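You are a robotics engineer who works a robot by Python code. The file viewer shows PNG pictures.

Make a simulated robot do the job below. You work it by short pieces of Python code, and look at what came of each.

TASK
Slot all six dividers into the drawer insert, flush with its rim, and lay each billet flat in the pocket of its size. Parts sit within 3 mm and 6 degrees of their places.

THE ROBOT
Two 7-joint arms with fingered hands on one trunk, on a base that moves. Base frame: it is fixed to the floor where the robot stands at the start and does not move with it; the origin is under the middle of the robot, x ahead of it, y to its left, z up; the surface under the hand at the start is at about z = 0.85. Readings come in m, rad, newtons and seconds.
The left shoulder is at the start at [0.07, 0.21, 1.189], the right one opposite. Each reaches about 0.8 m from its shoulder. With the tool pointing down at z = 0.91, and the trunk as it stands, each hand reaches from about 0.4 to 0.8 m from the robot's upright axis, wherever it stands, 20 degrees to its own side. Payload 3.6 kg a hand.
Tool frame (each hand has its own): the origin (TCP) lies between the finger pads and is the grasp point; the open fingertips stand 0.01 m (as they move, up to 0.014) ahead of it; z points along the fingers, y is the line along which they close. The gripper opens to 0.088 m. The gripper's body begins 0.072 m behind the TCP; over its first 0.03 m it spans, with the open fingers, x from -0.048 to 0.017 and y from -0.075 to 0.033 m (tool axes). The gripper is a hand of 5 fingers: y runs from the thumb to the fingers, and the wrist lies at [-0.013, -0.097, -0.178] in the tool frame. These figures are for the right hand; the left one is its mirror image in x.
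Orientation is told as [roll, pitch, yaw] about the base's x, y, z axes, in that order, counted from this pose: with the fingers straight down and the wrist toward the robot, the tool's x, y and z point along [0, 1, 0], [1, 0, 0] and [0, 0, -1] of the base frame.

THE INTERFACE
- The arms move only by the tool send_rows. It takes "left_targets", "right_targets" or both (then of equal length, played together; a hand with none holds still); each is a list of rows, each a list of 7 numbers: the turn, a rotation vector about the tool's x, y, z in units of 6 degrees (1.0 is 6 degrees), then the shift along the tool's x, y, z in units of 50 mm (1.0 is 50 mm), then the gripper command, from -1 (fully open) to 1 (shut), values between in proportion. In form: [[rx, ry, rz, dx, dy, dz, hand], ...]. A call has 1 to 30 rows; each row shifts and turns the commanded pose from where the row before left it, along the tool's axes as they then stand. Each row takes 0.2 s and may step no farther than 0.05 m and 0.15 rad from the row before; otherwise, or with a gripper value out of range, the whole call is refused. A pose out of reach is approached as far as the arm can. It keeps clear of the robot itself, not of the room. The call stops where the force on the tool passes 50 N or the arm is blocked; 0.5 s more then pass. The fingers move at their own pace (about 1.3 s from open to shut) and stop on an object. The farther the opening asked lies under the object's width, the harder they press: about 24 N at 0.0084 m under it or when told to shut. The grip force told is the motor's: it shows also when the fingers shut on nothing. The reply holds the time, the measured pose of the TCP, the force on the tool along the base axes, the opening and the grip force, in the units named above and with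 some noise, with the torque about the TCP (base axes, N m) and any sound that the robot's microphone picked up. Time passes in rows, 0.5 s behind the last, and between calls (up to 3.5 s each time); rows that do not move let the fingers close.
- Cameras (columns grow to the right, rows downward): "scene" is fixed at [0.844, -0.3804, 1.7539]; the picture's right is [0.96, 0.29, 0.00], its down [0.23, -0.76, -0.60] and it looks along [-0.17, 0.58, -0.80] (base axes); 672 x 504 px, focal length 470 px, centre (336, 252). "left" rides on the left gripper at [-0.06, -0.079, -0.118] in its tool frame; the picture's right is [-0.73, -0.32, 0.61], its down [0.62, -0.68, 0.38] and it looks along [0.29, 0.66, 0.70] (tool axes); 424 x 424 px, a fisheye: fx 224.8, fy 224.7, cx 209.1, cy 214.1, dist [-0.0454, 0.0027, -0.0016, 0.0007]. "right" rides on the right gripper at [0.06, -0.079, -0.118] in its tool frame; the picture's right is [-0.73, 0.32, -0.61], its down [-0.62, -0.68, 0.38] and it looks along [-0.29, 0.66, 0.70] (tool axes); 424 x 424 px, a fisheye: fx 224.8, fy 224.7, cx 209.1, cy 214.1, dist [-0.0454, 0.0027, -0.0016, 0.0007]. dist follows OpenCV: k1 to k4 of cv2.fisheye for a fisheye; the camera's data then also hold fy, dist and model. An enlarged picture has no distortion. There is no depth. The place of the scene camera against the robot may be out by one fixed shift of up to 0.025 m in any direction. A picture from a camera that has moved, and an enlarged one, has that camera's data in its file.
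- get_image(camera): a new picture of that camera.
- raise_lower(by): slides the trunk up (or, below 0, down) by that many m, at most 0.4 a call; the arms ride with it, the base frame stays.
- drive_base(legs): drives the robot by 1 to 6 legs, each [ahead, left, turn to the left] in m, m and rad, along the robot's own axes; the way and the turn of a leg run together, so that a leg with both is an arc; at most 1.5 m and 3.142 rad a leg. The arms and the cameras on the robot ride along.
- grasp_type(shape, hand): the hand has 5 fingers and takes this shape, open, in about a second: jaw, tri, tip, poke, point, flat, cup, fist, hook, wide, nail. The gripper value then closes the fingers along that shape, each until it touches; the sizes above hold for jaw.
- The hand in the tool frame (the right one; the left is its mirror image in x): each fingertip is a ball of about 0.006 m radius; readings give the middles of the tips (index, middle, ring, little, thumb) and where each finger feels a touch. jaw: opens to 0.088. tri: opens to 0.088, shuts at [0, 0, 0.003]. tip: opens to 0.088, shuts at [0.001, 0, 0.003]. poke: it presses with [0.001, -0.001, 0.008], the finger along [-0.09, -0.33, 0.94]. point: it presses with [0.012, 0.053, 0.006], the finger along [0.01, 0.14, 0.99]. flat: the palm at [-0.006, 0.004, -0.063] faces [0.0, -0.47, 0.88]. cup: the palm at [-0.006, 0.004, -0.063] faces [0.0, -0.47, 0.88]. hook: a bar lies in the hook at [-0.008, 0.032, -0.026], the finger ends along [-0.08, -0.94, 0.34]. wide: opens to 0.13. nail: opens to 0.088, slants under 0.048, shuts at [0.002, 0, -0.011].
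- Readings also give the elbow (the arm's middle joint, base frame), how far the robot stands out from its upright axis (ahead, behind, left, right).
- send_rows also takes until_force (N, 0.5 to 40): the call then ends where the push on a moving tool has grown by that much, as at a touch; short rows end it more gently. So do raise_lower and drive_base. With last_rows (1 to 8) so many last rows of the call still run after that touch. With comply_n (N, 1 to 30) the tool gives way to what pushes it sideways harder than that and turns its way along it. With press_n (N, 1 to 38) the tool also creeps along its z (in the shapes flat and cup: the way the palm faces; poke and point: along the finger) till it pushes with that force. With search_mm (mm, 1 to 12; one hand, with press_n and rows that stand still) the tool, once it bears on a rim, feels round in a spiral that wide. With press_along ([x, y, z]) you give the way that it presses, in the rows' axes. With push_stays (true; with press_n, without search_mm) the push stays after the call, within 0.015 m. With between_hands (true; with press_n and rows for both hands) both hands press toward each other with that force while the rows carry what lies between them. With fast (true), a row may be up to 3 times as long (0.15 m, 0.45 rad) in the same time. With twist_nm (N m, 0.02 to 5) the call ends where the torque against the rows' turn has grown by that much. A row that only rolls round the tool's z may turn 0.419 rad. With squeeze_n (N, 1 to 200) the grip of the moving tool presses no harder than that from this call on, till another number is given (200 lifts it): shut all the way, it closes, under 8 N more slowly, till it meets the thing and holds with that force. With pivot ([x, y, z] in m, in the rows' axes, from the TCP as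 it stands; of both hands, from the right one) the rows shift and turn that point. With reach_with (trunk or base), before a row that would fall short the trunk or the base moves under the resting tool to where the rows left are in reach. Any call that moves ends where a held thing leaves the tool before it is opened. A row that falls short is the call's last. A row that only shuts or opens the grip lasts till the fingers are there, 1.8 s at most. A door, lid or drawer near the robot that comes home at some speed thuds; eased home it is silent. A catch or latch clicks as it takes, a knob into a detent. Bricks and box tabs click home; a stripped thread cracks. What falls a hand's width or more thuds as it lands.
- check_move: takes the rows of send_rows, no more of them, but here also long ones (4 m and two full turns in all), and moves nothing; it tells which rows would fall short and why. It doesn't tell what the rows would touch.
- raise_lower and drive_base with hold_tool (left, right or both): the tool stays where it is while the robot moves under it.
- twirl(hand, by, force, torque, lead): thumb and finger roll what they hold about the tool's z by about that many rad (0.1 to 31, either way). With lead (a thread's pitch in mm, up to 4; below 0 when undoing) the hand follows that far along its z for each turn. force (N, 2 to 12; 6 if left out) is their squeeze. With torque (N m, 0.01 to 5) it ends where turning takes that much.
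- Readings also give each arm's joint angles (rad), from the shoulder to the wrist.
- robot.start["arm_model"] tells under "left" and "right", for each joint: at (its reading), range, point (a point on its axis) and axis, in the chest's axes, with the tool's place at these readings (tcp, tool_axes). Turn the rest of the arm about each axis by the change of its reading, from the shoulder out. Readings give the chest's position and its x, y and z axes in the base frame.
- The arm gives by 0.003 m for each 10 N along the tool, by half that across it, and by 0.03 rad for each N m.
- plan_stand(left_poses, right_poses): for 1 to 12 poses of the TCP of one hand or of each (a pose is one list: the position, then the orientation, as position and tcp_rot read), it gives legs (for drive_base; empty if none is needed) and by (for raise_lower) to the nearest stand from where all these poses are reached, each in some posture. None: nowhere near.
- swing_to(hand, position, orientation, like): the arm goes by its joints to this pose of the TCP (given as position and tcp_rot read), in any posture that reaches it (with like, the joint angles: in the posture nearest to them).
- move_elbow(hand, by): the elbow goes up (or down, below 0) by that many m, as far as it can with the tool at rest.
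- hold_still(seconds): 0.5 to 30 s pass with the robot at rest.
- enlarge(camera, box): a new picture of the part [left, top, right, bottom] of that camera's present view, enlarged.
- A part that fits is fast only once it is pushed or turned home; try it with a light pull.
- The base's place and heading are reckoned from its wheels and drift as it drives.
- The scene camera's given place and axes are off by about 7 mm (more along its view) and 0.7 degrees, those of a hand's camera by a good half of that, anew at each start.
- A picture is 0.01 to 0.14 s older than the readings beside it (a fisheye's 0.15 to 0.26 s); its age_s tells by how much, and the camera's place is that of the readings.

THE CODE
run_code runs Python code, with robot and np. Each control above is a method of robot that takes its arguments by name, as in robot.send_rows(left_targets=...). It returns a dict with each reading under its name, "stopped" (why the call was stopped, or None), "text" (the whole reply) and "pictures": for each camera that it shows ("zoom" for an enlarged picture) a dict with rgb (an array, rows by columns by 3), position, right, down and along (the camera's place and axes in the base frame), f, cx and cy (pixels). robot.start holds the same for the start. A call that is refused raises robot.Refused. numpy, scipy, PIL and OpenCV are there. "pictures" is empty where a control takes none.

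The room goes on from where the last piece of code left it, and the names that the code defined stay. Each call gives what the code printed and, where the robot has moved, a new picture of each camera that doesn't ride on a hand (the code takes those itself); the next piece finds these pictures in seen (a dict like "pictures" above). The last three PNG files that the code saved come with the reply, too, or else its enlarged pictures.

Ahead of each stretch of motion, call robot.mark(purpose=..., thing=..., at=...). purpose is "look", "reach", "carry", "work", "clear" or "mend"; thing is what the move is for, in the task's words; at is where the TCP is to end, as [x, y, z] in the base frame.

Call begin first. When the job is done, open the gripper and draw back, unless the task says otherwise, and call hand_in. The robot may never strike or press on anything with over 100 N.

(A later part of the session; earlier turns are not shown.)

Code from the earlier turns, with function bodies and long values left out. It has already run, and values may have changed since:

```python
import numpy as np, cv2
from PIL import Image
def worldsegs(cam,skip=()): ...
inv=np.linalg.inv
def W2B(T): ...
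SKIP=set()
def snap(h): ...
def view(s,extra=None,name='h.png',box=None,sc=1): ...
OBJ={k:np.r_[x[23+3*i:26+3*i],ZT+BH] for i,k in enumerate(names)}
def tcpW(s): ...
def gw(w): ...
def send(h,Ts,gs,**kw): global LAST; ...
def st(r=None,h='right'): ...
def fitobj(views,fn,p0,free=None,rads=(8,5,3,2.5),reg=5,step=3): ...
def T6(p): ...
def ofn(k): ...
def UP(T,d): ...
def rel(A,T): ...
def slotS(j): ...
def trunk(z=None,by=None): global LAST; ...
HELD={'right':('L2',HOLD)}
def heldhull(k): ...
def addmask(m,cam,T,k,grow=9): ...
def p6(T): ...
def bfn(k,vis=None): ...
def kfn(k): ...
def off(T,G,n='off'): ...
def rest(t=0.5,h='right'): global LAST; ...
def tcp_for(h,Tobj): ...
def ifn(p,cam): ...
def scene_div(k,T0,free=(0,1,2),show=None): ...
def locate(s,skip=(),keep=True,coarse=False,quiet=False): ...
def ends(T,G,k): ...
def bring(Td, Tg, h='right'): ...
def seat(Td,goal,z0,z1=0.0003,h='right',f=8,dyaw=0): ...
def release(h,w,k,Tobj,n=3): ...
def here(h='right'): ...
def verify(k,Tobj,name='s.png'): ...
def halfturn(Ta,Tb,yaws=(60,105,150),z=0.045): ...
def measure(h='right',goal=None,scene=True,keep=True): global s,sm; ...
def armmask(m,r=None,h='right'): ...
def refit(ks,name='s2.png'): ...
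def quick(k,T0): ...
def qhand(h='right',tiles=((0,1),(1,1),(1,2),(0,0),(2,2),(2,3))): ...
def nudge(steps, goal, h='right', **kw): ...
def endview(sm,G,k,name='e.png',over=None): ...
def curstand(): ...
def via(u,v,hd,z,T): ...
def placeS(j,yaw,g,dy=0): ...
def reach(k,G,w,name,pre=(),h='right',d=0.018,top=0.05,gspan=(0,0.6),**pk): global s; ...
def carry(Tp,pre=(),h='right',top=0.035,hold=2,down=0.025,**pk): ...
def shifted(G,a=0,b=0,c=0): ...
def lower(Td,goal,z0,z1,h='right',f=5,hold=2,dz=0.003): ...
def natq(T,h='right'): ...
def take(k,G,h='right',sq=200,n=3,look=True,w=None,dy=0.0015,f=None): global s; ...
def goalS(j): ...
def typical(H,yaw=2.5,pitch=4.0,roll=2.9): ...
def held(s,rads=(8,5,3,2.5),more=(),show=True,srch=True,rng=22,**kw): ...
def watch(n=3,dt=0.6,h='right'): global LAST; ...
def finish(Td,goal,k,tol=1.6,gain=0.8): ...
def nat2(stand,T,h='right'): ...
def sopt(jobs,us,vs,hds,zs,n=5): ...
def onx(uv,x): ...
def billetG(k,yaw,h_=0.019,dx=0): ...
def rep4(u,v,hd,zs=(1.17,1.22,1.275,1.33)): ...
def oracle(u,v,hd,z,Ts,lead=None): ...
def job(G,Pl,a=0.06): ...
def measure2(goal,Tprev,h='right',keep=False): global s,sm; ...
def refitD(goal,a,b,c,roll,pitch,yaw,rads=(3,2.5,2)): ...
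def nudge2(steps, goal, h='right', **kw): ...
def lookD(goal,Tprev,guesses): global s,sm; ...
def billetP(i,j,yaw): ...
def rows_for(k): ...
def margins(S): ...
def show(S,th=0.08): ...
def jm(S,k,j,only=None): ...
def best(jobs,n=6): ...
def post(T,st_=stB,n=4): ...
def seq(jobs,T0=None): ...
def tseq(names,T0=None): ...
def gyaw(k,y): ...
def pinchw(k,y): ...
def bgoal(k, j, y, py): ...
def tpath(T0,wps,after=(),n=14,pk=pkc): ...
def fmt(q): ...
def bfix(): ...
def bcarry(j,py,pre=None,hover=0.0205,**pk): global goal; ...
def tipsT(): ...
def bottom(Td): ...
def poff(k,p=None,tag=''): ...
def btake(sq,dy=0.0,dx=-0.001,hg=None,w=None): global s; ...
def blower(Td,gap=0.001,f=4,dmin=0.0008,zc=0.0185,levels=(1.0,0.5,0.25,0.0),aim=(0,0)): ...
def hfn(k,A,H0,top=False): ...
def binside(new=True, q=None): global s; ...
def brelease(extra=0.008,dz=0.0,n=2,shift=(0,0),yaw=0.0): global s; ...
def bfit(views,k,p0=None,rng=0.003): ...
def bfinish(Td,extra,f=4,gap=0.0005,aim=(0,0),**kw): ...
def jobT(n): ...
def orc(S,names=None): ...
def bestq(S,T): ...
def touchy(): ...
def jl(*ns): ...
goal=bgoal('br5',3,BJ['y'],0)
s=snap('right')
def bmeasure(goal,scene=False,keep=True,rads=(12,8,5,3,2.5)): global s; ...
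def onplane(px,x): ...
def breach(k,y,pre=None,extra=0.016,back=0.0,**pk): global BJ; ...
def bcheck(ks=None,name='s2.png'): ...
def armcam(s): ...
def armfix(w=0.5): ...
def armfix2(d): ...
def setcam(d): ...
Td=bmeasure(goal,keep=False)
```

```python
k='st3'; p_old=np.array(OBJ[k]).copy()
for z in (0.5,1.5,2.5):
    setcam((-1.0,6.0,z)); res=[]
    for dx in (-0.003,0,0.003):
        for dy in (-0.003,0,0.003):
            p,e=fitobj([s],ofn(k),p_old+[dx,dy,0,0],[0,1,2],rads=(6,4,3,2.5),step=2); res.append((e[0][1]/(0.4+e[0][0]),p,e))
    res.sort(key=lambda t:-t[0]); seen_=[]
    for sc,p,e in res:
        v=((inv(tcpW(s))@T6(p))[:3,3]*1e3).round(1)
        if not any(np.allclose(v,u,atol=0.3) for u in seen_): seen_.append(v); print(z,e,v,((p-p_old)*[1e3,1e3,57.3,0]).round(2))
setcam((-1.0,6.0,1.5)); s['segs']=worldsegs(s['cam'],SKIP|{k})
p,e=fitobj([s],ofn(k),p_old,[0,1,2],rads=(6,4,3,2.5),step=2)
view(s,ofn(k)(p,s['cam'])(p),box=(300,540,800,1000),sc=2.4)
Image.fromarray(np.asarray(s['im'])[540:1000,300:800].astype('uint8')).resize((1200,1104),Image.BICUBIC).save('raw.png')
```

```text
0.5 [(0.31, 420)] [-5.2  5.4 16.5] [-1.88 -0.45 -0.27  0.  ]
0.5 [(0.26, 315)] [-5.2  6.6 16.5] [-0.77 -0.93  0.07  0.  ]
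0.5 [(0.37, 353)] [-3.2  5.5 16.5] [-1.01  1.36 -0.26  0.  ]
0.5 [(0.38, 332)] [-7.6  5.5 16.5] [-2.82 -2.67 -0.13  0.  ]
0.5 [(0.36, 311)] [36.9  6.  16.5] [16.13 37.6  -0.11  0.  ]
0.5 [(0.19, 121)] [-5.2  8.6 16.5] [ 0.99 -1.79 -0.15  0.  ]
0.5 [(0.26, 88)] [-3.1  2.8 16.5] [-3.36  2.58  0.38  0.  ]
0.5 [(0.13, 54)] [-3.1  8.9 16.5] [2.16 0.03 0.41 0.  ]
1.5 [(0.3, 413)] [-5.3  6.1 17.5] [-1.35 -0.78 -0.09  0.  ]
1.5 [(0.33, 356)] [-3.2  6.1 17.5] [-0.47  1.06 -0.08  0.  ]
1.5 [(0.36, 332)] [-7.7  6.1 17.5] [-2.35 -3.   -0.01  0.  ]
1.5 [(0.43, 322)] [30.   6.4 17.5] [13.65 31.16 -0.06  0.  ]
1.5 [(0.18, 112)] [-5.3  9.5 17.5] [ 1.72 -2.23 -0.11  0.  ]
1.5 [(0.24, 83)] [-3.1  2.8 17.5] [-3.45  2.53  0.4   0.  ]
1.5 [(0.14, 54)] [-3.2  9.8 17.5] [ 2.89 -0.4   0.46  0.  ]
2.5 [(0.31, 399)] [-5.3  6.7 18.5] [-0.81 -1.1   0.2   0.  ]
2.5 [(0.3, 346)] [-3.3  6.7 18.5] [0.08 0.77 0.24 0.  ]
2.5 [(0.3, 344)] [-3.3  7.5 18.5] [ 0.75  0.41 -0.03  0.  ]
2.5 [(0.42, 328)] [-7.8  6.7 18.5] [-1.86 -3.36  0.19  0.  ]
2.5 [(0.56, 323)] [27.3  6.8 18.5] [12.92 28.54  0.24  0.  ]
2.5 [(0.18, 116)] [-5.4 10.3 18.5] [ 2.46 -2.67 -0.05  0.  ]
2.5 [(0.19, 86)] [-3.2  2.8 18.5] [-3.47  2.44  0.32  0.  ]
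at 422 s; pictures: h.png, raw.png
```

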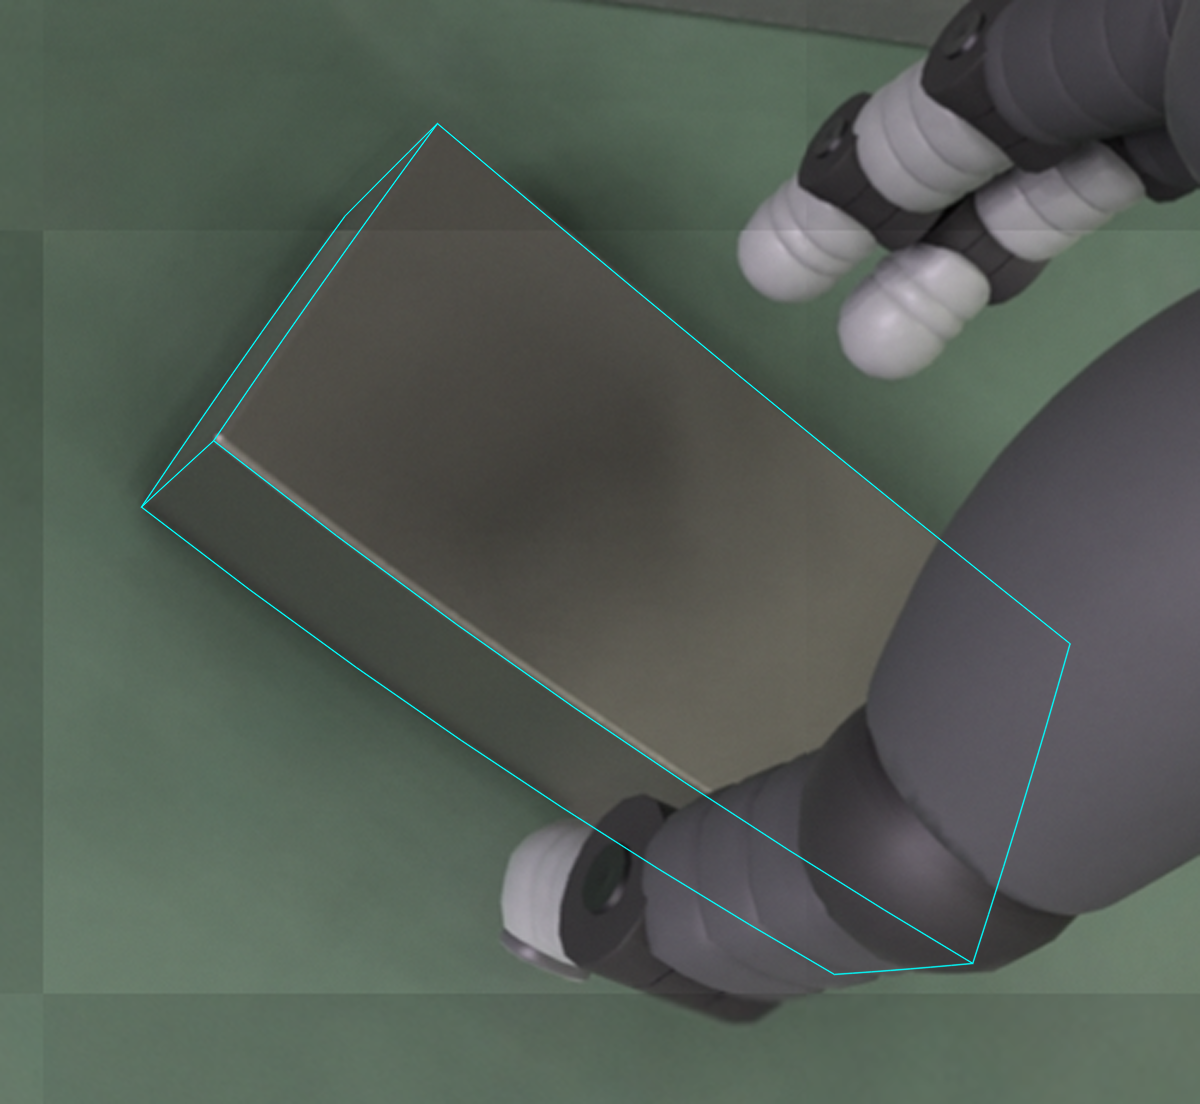

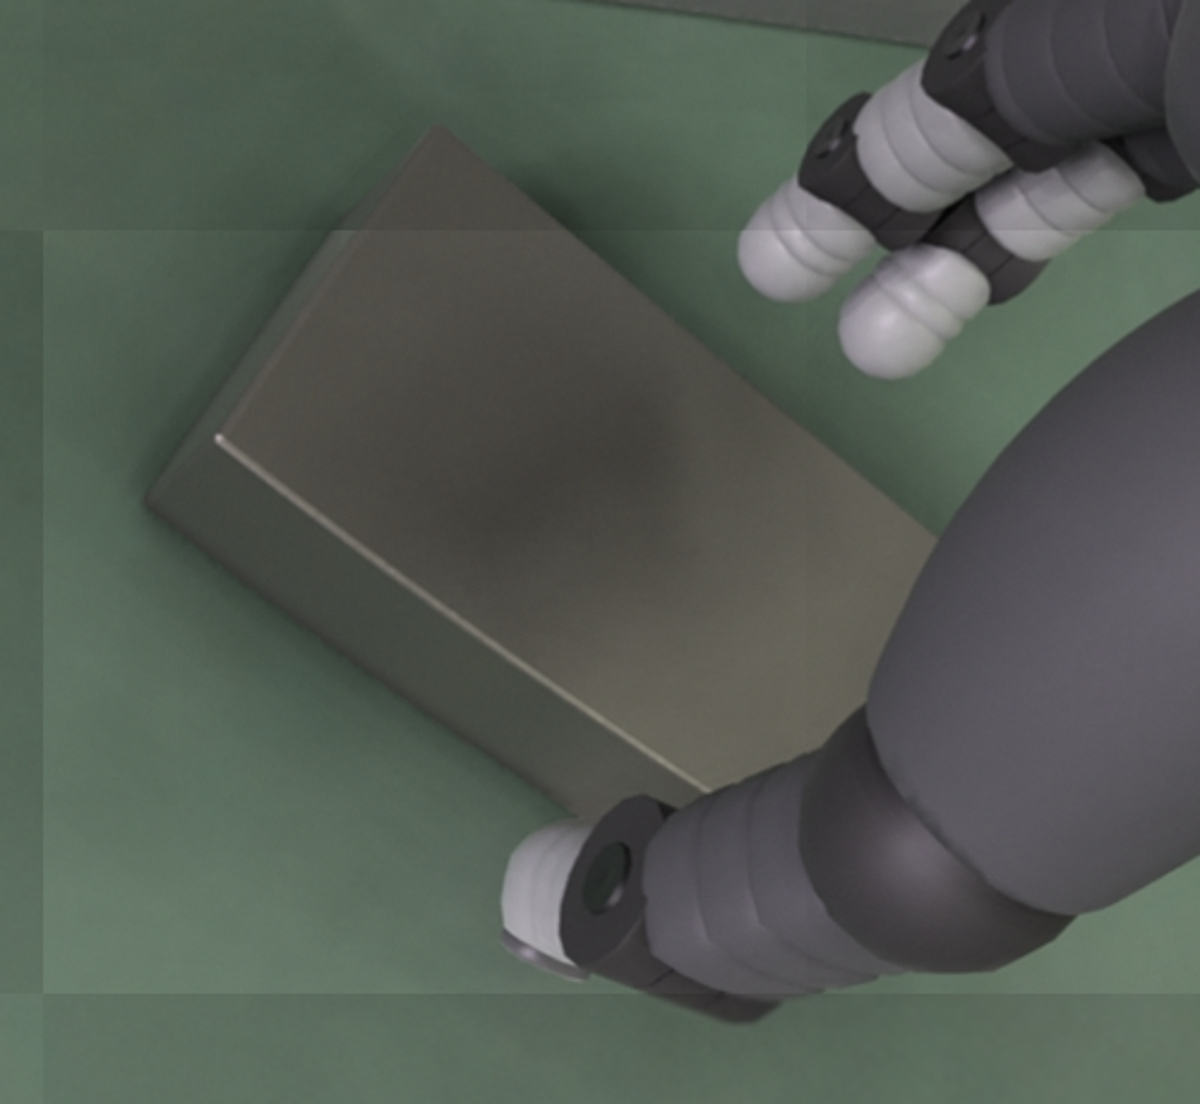

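```python
OBJ['st3']=p
ok=btake(200,dx=0.0,hg=0.0215); print(ok, touchy())
if ok:
    armfix2((-1.0,6.0,1.2)); fn,pose=hfn('st3',tcpW(s),BJ['H0']); s['segs']=worldsegs(s['cam'],SKIP); view(s,fn(np.zeros(6),s['cam'])(np.zeros(6)),box=(280,480,840,1000),sc=2)
```

```text
t=423.5 W [0.8358 0.5688 0.87  ] [ -0.09  -0.12 -25.5 ] err [-1.4 -0.9 -0.3] [-0.16 -0.19  0.14] F [-0.6, 0.0, 0.3] M [-0.01, 0.01, 0.01] open 0.0613 0.1 q [ 1.5   0.65 -2.06  1.19  1.04 -1.24  2.  ]
    right joints allow a turn about the tool's z of: [0.698, -1.222]
t=425.2 W [0.8355 0.5688 0.8697] [  0.03  -0.12 -25.5 ] err [-1.7 -0.9 -0.6] [-0.05 -0.24  0.14] F [0.5, -0.1, 0.5] M [0.04, 0.04, -0.01] open 0.0347 23.9 q [ 1.49  0.65 -2.06  1.19  1.04 -1.24  2.  ]
    right_touch: [[0.0076, 0.0212, 0.0033], [-0.0067, 0.0217, 0.0032], -, -, [0.0003, -0.0231, 0.0028]]
    right joints allow a turn about the tool's z of: [0.698, -1.222]
   tips [[0.0068, 0.0256, 0.0033], [-0.0072, 0.0245, 0.0026], [-0.0206, -0.0063, -0.0498], [-0.0293, -0.0066, -0.0548], [-0.0007, -0.0269, 0.0038]]
locate err nan inl 0 / 0 dTCP mm [-6. -6.  0.] deg [ 0. -0.  0.]
cam [0.8295 0.5628 0.8697] [  0.03  -0.12 -25.5 ]
goal [0.8344 0.5768 0.8715] [  0.     0.   -25.16]
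on table [(0.31, 262)] moved [1.29 1.32 0.06 0.  ] in hand [16.5 -1.  -5. ] | free fit [(0.15, 260)] rot [ 0.4 -0.3  0.3] mm [ 1.2 -0.5 -0.7]
True -0.0002749999999999993
cam [0.8345 0.5748 0.8709] [  0.03  -0.12 -25.5 ]
on table [(0.52, 344)] moved [-0.19  0.03 -0.31  0.  ] in hand [ 2.3  0.2 -3.8] | free fit [(0.14, 348)] rot [ 0.4 -0.5 -0.1] mm [-0.1  0.2 -0.1]
touch y -0.3
at 425 s; pictures: scene, h.png
```

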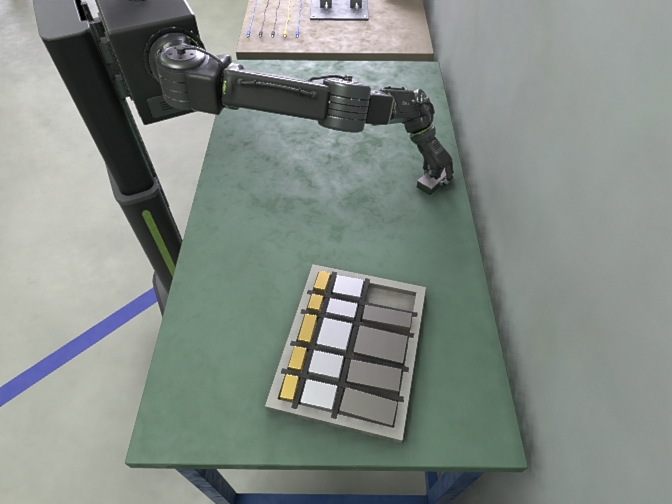

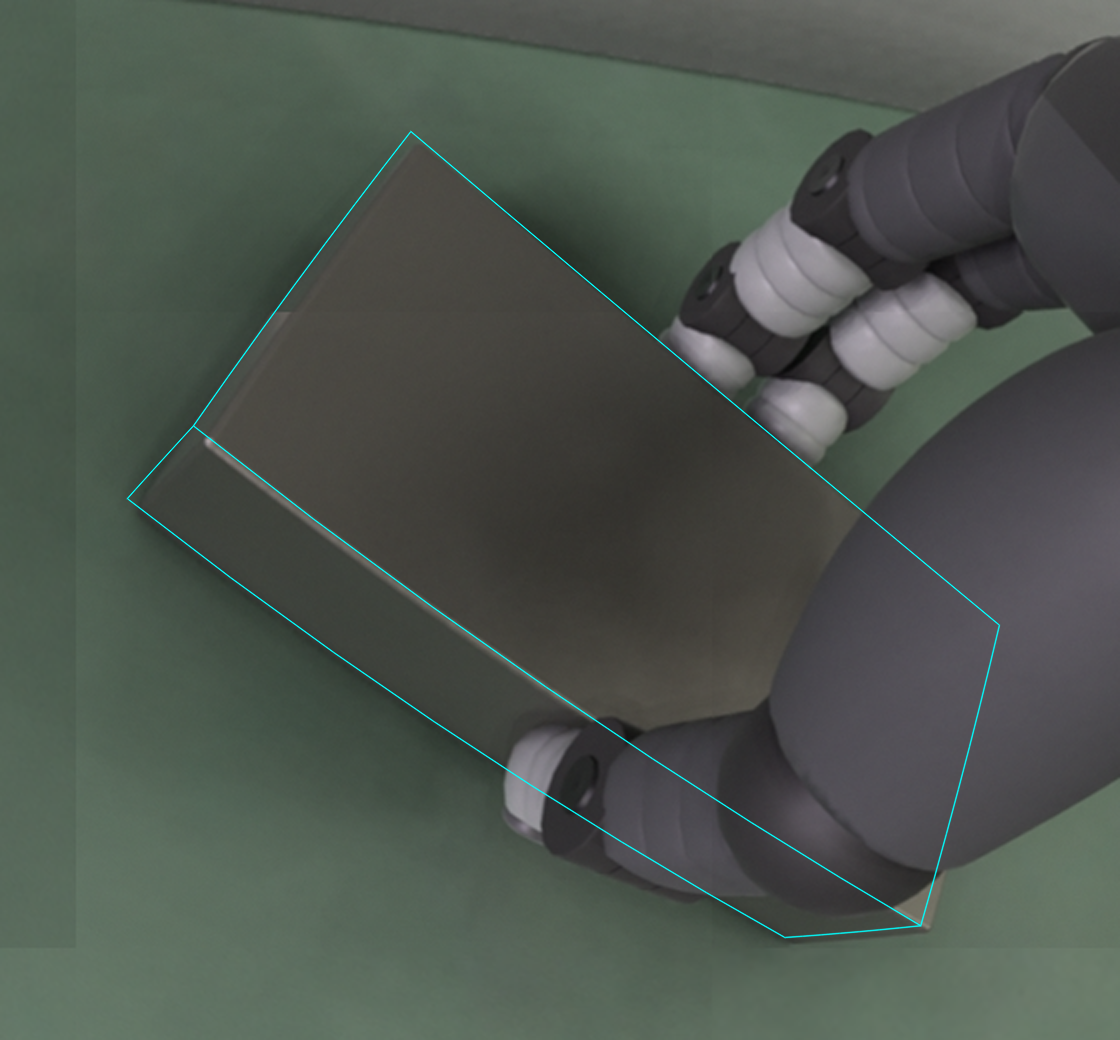

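```python
A=tcpW(s); p0=np.array(OBJ['st3']).copy(); p0[:2]=(A@np.array([0.0002,0,0,1]))[:2]
p,e=fitobj([s],ofn('st3'),p0,[0,1,2],rads=(3,2.5),step=2); print(e,((inv(A)@T6(p))[:3,3]*1e3).round(1))
OBJ['st3']=p; H0=inv(A)@T6(p); fn,pose=hfn('st3',A,H0); q,e6=fitobj([s],fn,np.zeros(6),rads=(3,2.5),step=2); print(e6,fmt(q))
BJ.update(H0=H0,bias=q,q=np.zeros(6)); HELD['right']=('st3',H0)
view(s,fn(np.zeros(6),s['cam'])(np.zeros(6)),box=(280,480,840,1000),sc=2)
```

```text
[(0.53, 449)] [ 0.8  0.1 -3.8]
[(0.35, 360)] rot [ 0.4 -0.1  0.1] mm [-0.3  0.2  0.2]
at 425 s; pictures: h.png
```

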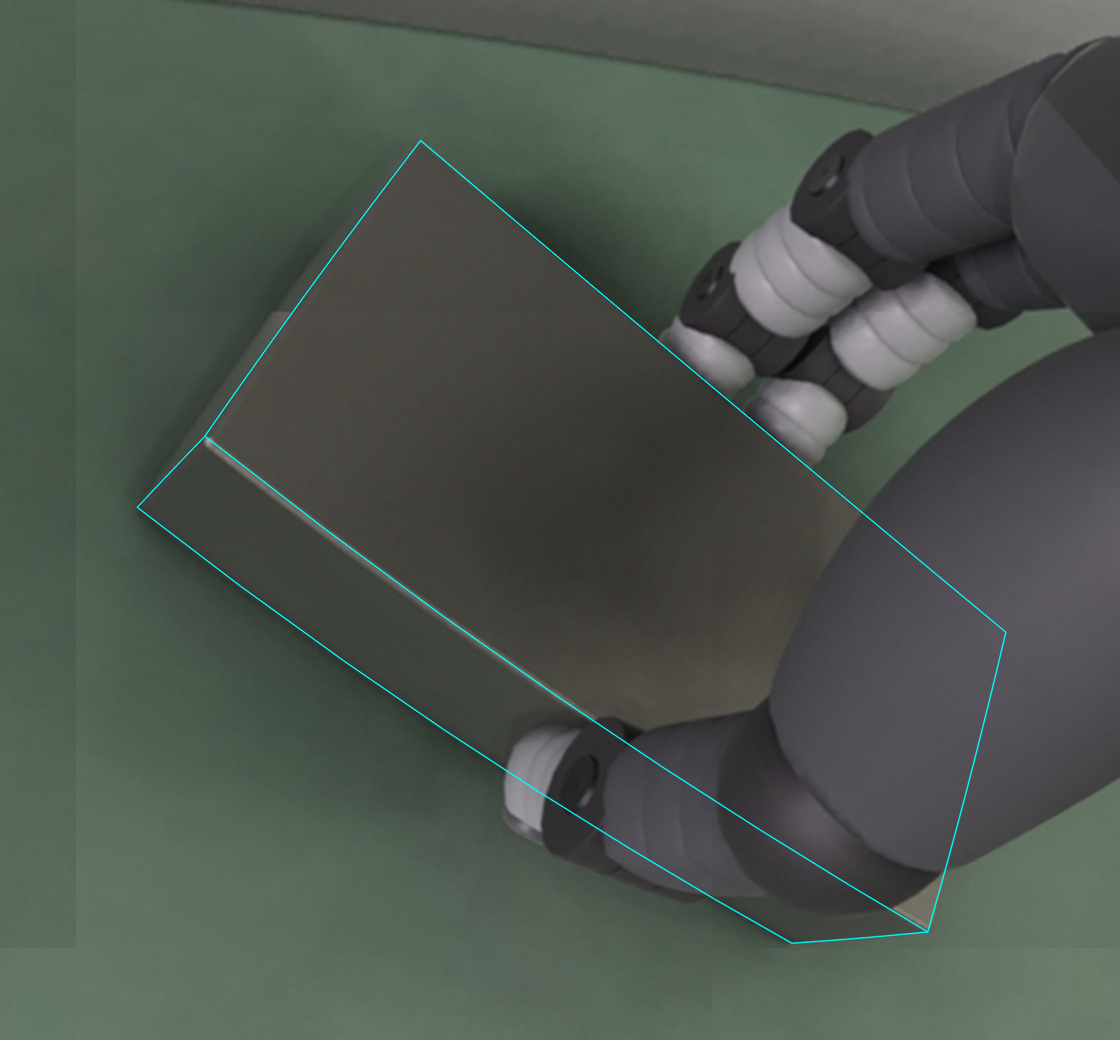

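```python
if bcarry(4,90,pre=[UP(here(),0.065)],acc=0.009,hover=0.024): Td=bmeasure(goal); b=bottom(Td)
```

```text
rows 24
t=431.5 W [0.8069 0.1753 0.8991] [-0.13 -0.02 93.28] err [ 0.4  2.5 -0.9] [-0.09 -0.17  0.18] F [-0.8, -0.8, -8.4] M [0.01, 0.01, 0.0] open 0.0322 24.1 q [ 1.8   1.56 -2.43  0.92  2.68 -1.22 -1.92]
    right_touch: [[0.0079, 0.0207, 0.0022], [-0.0084, 0.0209, 0.0025], -, -, [-0.0006, -0.0243, 0.0034]]
    right joints allow a turn about the tool's z of: [1.047, -0.175]
locate err 0.46 inl 978 / 1570 dTCP mm [0.5 0.6 2.1] deg [-0.1   0.   -0.08]
  5dof [(0.21, 216)] rot [ 0.5 -2.8 -0.2] mm [ 0.1 -0.9  1.8]
  6dof [(0.15, 328)] rot [-0.8 -3.6  0.1] mm [ 0.2 -0.5  2.3]
hand cam mm [-0.44 -2.33 23.11] deg [0.1  3.29 0.18]
cam [0.8074 0.1759 0.9012] [-0.12  0.07 93.2 ]
   bottom (insert x,y) mm [1.86 2.29] height 23.1 tips over rim 20.3
at 432 s; pictures: scene, h.png
```

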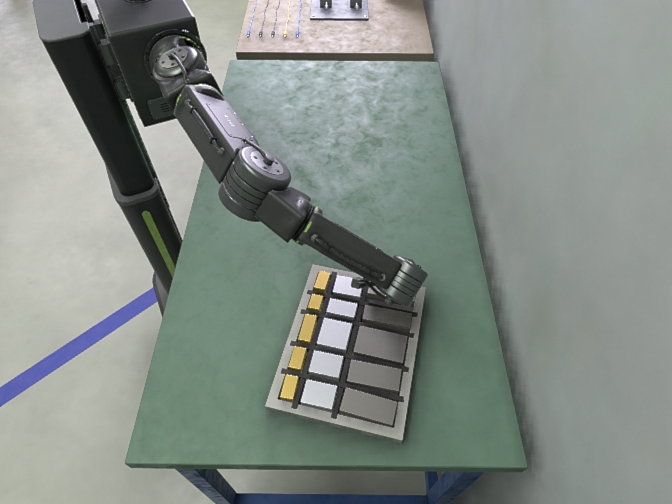

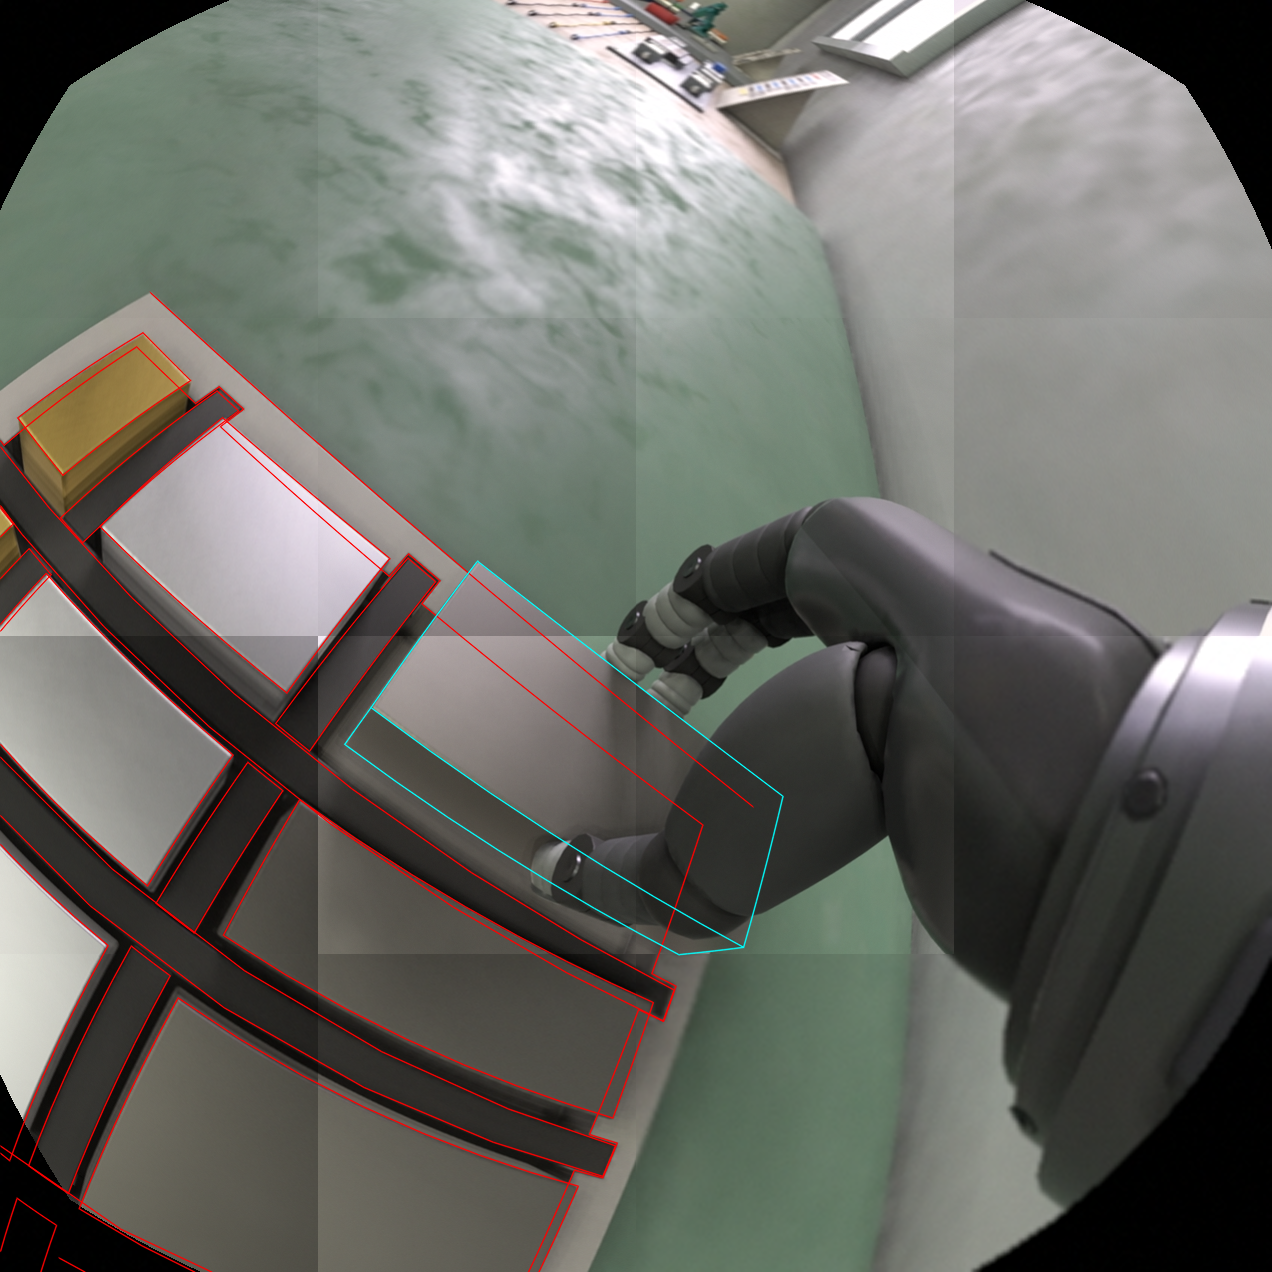

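```python
r=blower(Td,f=6.5,gap=0.0003,aim=(0,0.0005))
Td,b1,q1=binside()
```

```text
level 1.0 drop mm 4.3
t=433.2 W [0.806  0.1715 0.883 ] [ 3.25 -0.37 93.16] err [-0.2  0.6  1.9] [ 0.15 -0.07  0.25] F [-0.8, 0.4, -8.1] M [0.01, -0.02, -0.02] open 0.0319 23.7 q [ 1.51  1.45 -2.34  0.78  2.89 -1.28 -2.01]
    right_touch: [[0.0084, 0.0214, 0.0031], [-0.0075, 0.021, 0.0032], -, -, [-0.0002, -0.0237, 0.0032]]
    right joints allow a turn about the tool's z of: [1.047, 0.0]
locate err 0.61 inl 920 / 1607 dTCP mm [0.  2.6 0.4] deg [-0.17  0.15  0.02]
 unchanged:   bottom (insert x,y) mm [-1.07  0.74] height 5.4 tips over rim 2.4
  top fit [(0.22, 224)] rot [-0.1 -4.7 -0.5] mm [ 0.1 -0.7  2.5]
   mm [ 1.22 -0.66  4.96] deg [-0.19  1.28  0.61]
   bottom (insert x,y) mm [-0.66  0.75] height 5.0 tips over rim 2.4
at 433 s; pictures: scene, h2.png
```

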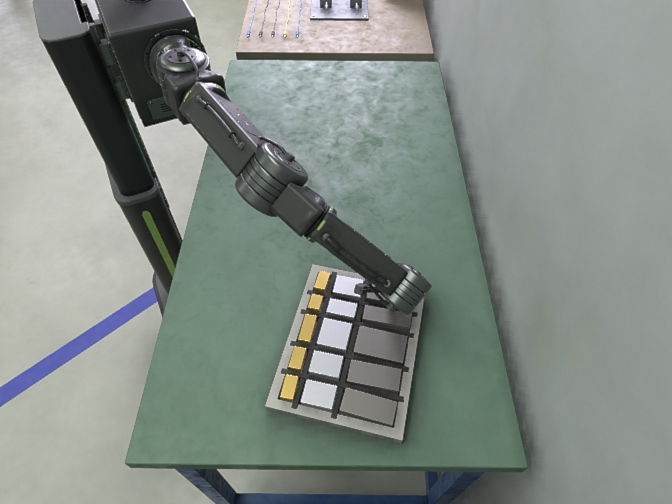

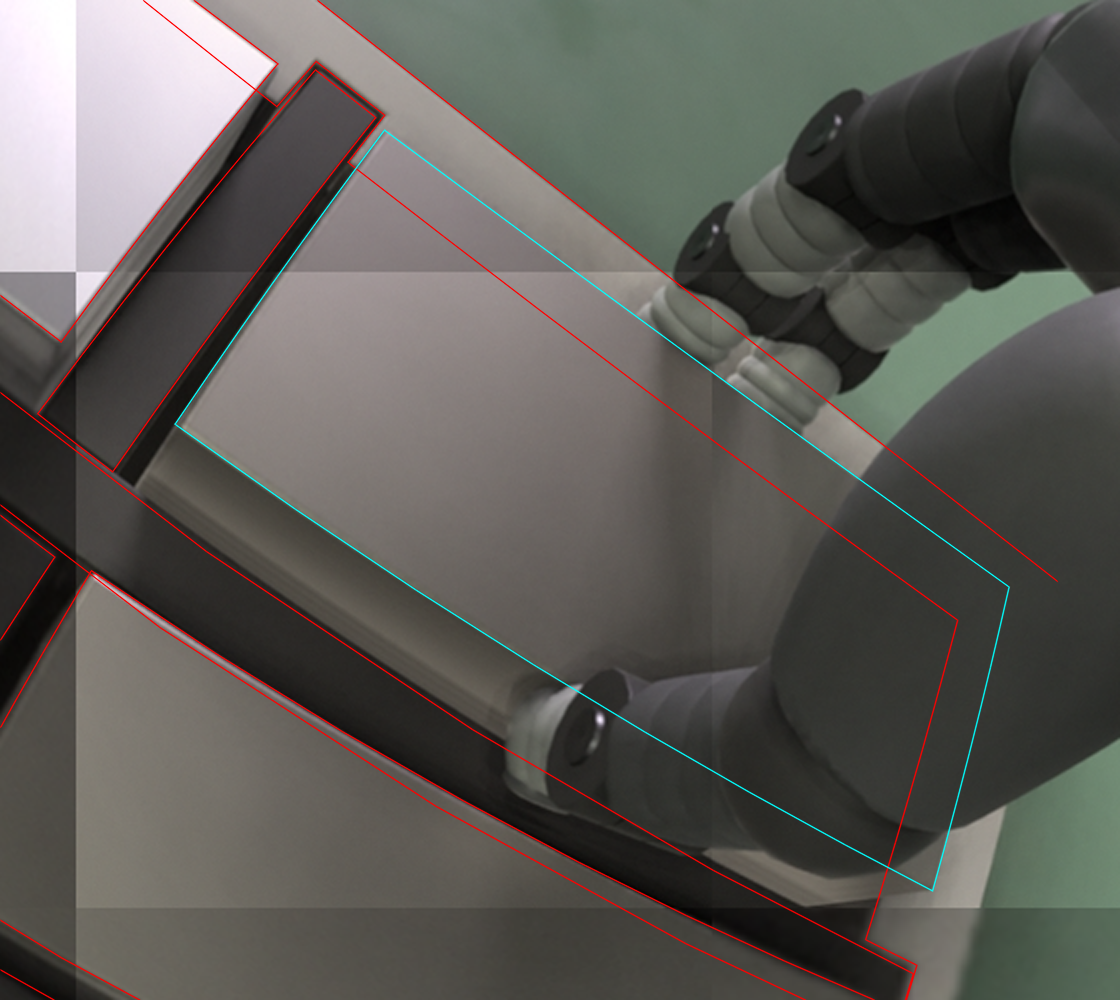

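```python
brelease(0.004,dz=0.001)
robot.mark(purpose='clear',thing='steel billet',at=W2B(UP(here(),0.1))[:3,3].tolist())
p,e=fitobj([s],ofn('st2'),OBJ['st2'],[0,1,2],rads=(8,5,3,2.5),step=2); poff('st2',p,str(e))
```

```text
t=436.2 W [0.8053 0.1734 0.8803] [ 3.13 -0.42 93.39] err [-0.8  2.5  0.2] [ 0.21 -0.18  0.48] F [-0.9, 0.3, 4.0] M [0.09, -0.01, 0.05] open 0.05 0.1 q [ 1.38  1.44 -2.2   0.75  2.88 -1.29 -2.01]
    right_touch: [-, [-0.0105, 0.0314, 0.0102], -, -, [-0.0007, -0.0341, 0.0008]]
    right joints allow a turn about the tool's z of: [1.047, 0.0]
   tips [[0.008, 0.0312, 0.0021], [-0.0064, 0.0331, 0.0031], [0.0, -0.0314, 0.002]]
locate err 0.51 inl 1028 / 1627 dTCP mm [-0.3  0.5  2. ] deg [-0.1  -0.11 -0.23]
   st3 [(0.29, 232)] off (insert x,y) mm [-1.89 -0.77] yaw 0.17
   st2 [(1.24, 462)] off (insert x,y) mm [-0.38  1.54] yaw 0.87
at 436 s; pictures: scene, h2.png
```

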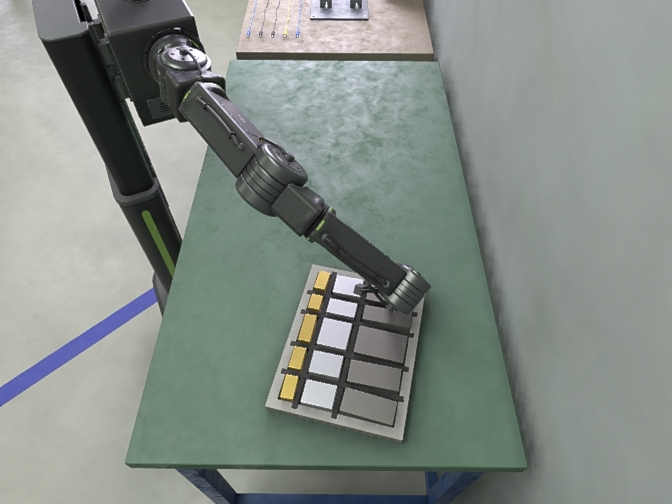

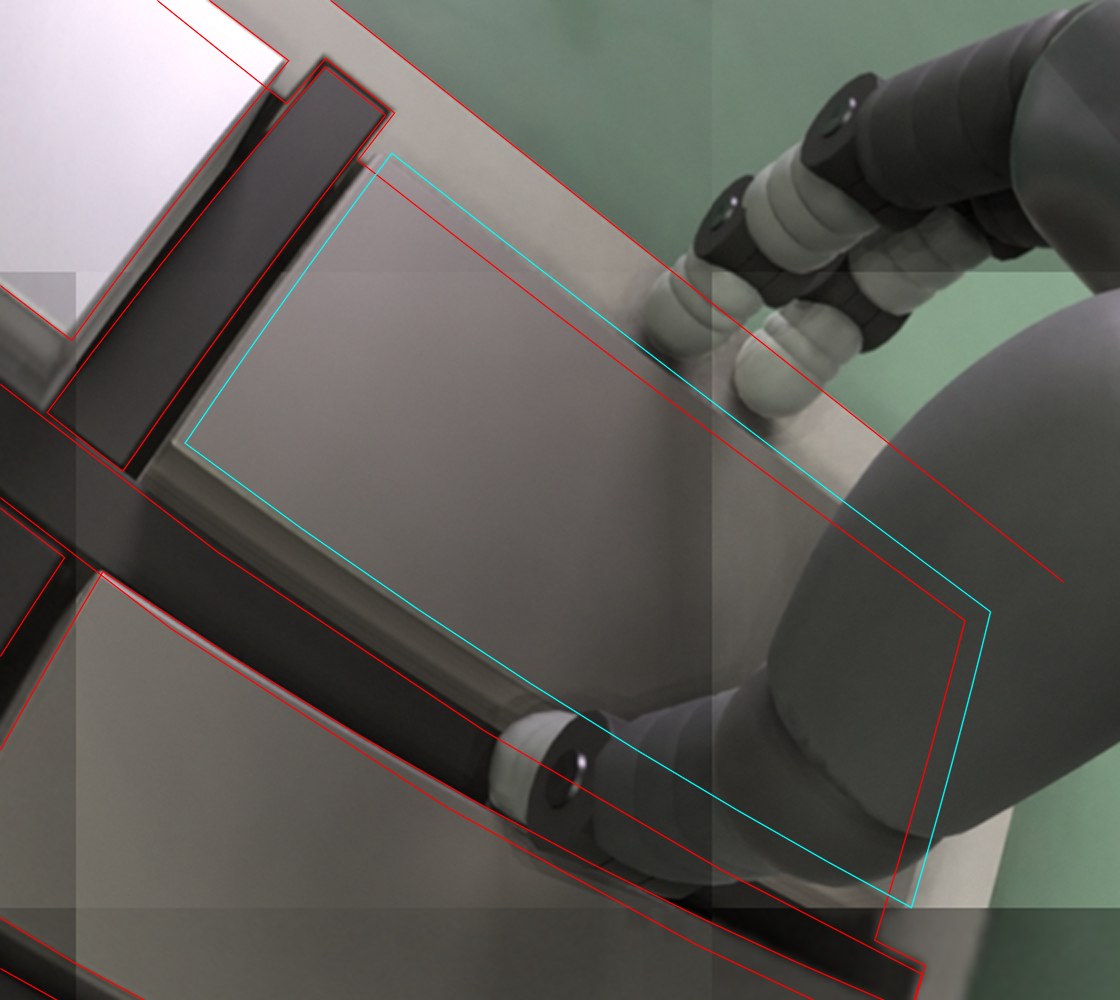

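```python
smI=bcheck(['st2','st3','st4','al2','al5'])
for k in ['st2','st3']:
    try: p,e=bfit([smI],k); poff(k,p,'scene '+str(e))
    except Exception as ex: print(k,ex)
for k in ['st2','st3','st4','al2','al5','br1']:
    p,e=fitobj([s],ofn(k),OBJ[k],[0,1,2],rads=(6,4,3,2.5),step=2); poff(k,p,'hand '+str(e))
view(s)
```

```text
insert shift [-0.08  0.07 -0.    0.  ] [(0.17, 1602)]
   st2 [(0.28, 266)] off (insert x,y) mm [0.79 2.16] yaw 1.85
    st3 partly hidden
   st4 [(0.19, 436)] off (insert x,y) mm [-0.54 -0.48] yaw -0.43
    al2 partly hidden
   al5 [(0.41, 238)] off (insert x,y) mm [ 0.04 -1.1 ] yaw 0.23
   st2 scene [(0.28, 266)] off (insert x,y) mm [0.79 2.16] yaw 1.85
   st3 scene [(None, 0)] off (insert x,y) mm [-3. -1.] yaw -0.18
   st2 hand [(0.36, 500)] off (insert x,y) mm [0.55 2.07] yaw 1.63
   st3 hand [(0.29, 231)] off (insert x,y) mm [-1.89 -0.77] yaw 0.17
   st4 hand [(0.26, 316)] off (insert x,y) mm [-1.07 -0.65] yaw -0.26
   al2 hand [(0.25, 392)] off (insert x,y) mm [0.16 0.32] yaw 1.58
   al5 hand [(0.13, 343)] off (insert x,y) mm [-0.65 -1.03] yaw 0.13
   br1 hand [(0.28, 206)] off (insert x,y) mm [-0.22  1.46] yaw -1.47
at 436 s; pictures: s2.png, h.png
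```

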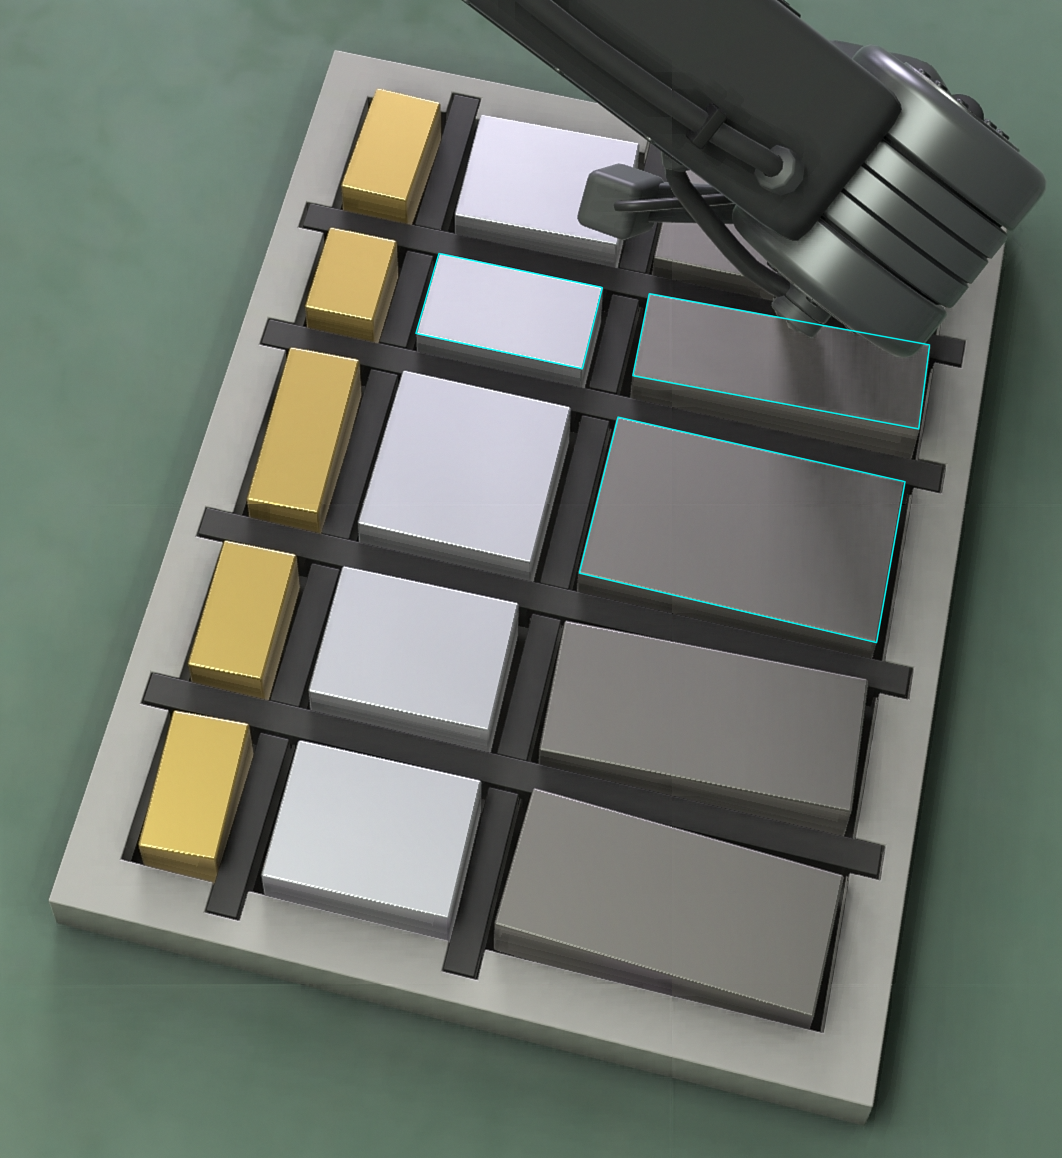

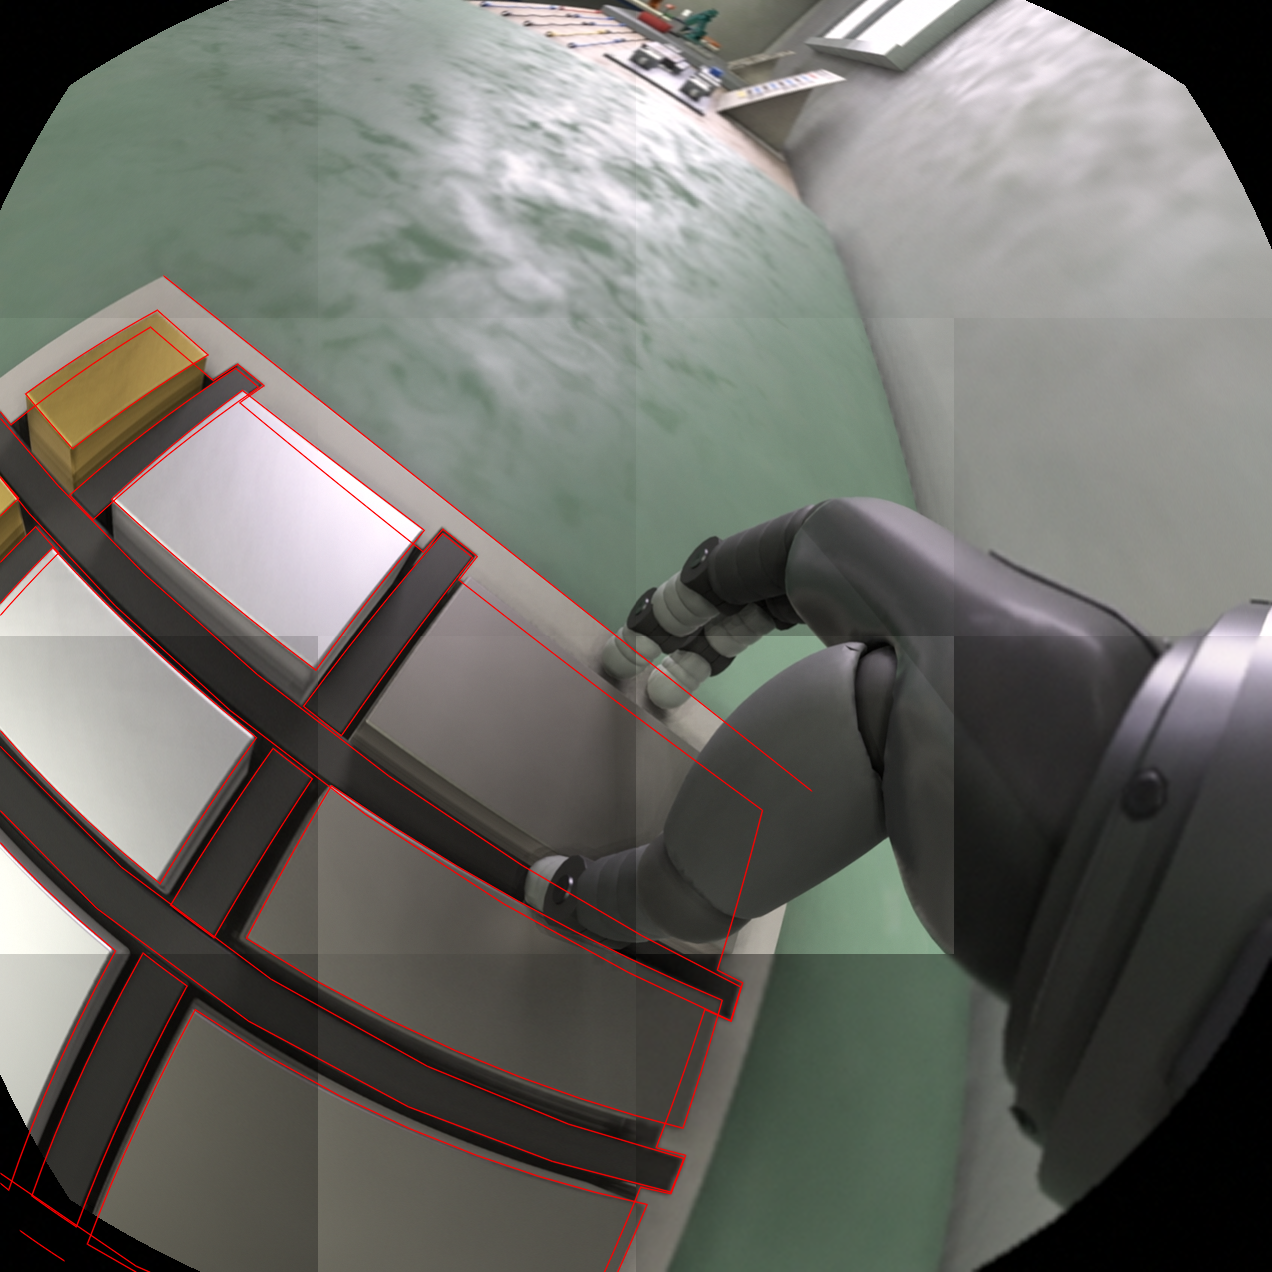

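```python
T=W2B(UP(here(),0.0007))
robot.mark(purpose='mend',thing='steel billet',at=T[:3,3].tolist())
r=send('right',[T,T],[gw(0.055)]*2); st(r); print(tipsT().tolist())
s=snap('right'); locate(s,keep=False)
for k in ['st2','st3']:
    p,e=bfit([s],k); poff(k,p,'hand '+str(e))
bcheck(['st2','st4']);
```

```text
t=437.5 W [0.8056 0.173  0.8808] [ 3.13 -0.42 93.28] err [-0.6  2.1  0. ] [ 0.21 -0.18  0.36] F [-0.4, 1.3, 1.7] M [0.05, 0.0, -0.07] open 0.0595 0.0 q [ 1.38  1.44 -2.2   0.75  2.88 -1.29 -2.01]
    right_touch: [-, [-0.0111, 0.0392, 0.0107], -, -, [0.0024, -0.0412, 0.0022]]
    right joints allow a turn about the tool's z of: [1.047, 0.0]
[[0.0079, 0.0335, 0.0035], [-0.0072, 0.0379, 0.0032], [0.0014, -0.0359, 0.0037]]
locate err 0.65 inl 898 / 1685 dTCP mm [-0.1  0.3  1.6] deg [-0.09  0.04 -0.06]
   st2 hand [(0.66, 531)] off (insert x,y) mm [-0.21 -2.26] yaw 1.87
   st3 hand [(0.28, 254)] off (insert x,y) mm [-1.54 -0.65] yaw 0.21
insert shift [-0.08  0.07 -0.    0.  ] [(0.17, 1598)]
   st2 [(0.33, 281)] off (insert x,y) mm [ 0.55 -1.99] yaw 2.12
   st4 [(0.19, 436)] off (insert x,y) mm [-0.53 -0.48] yaw -0.43
at 438 s; pictures: scene, s2.png
```

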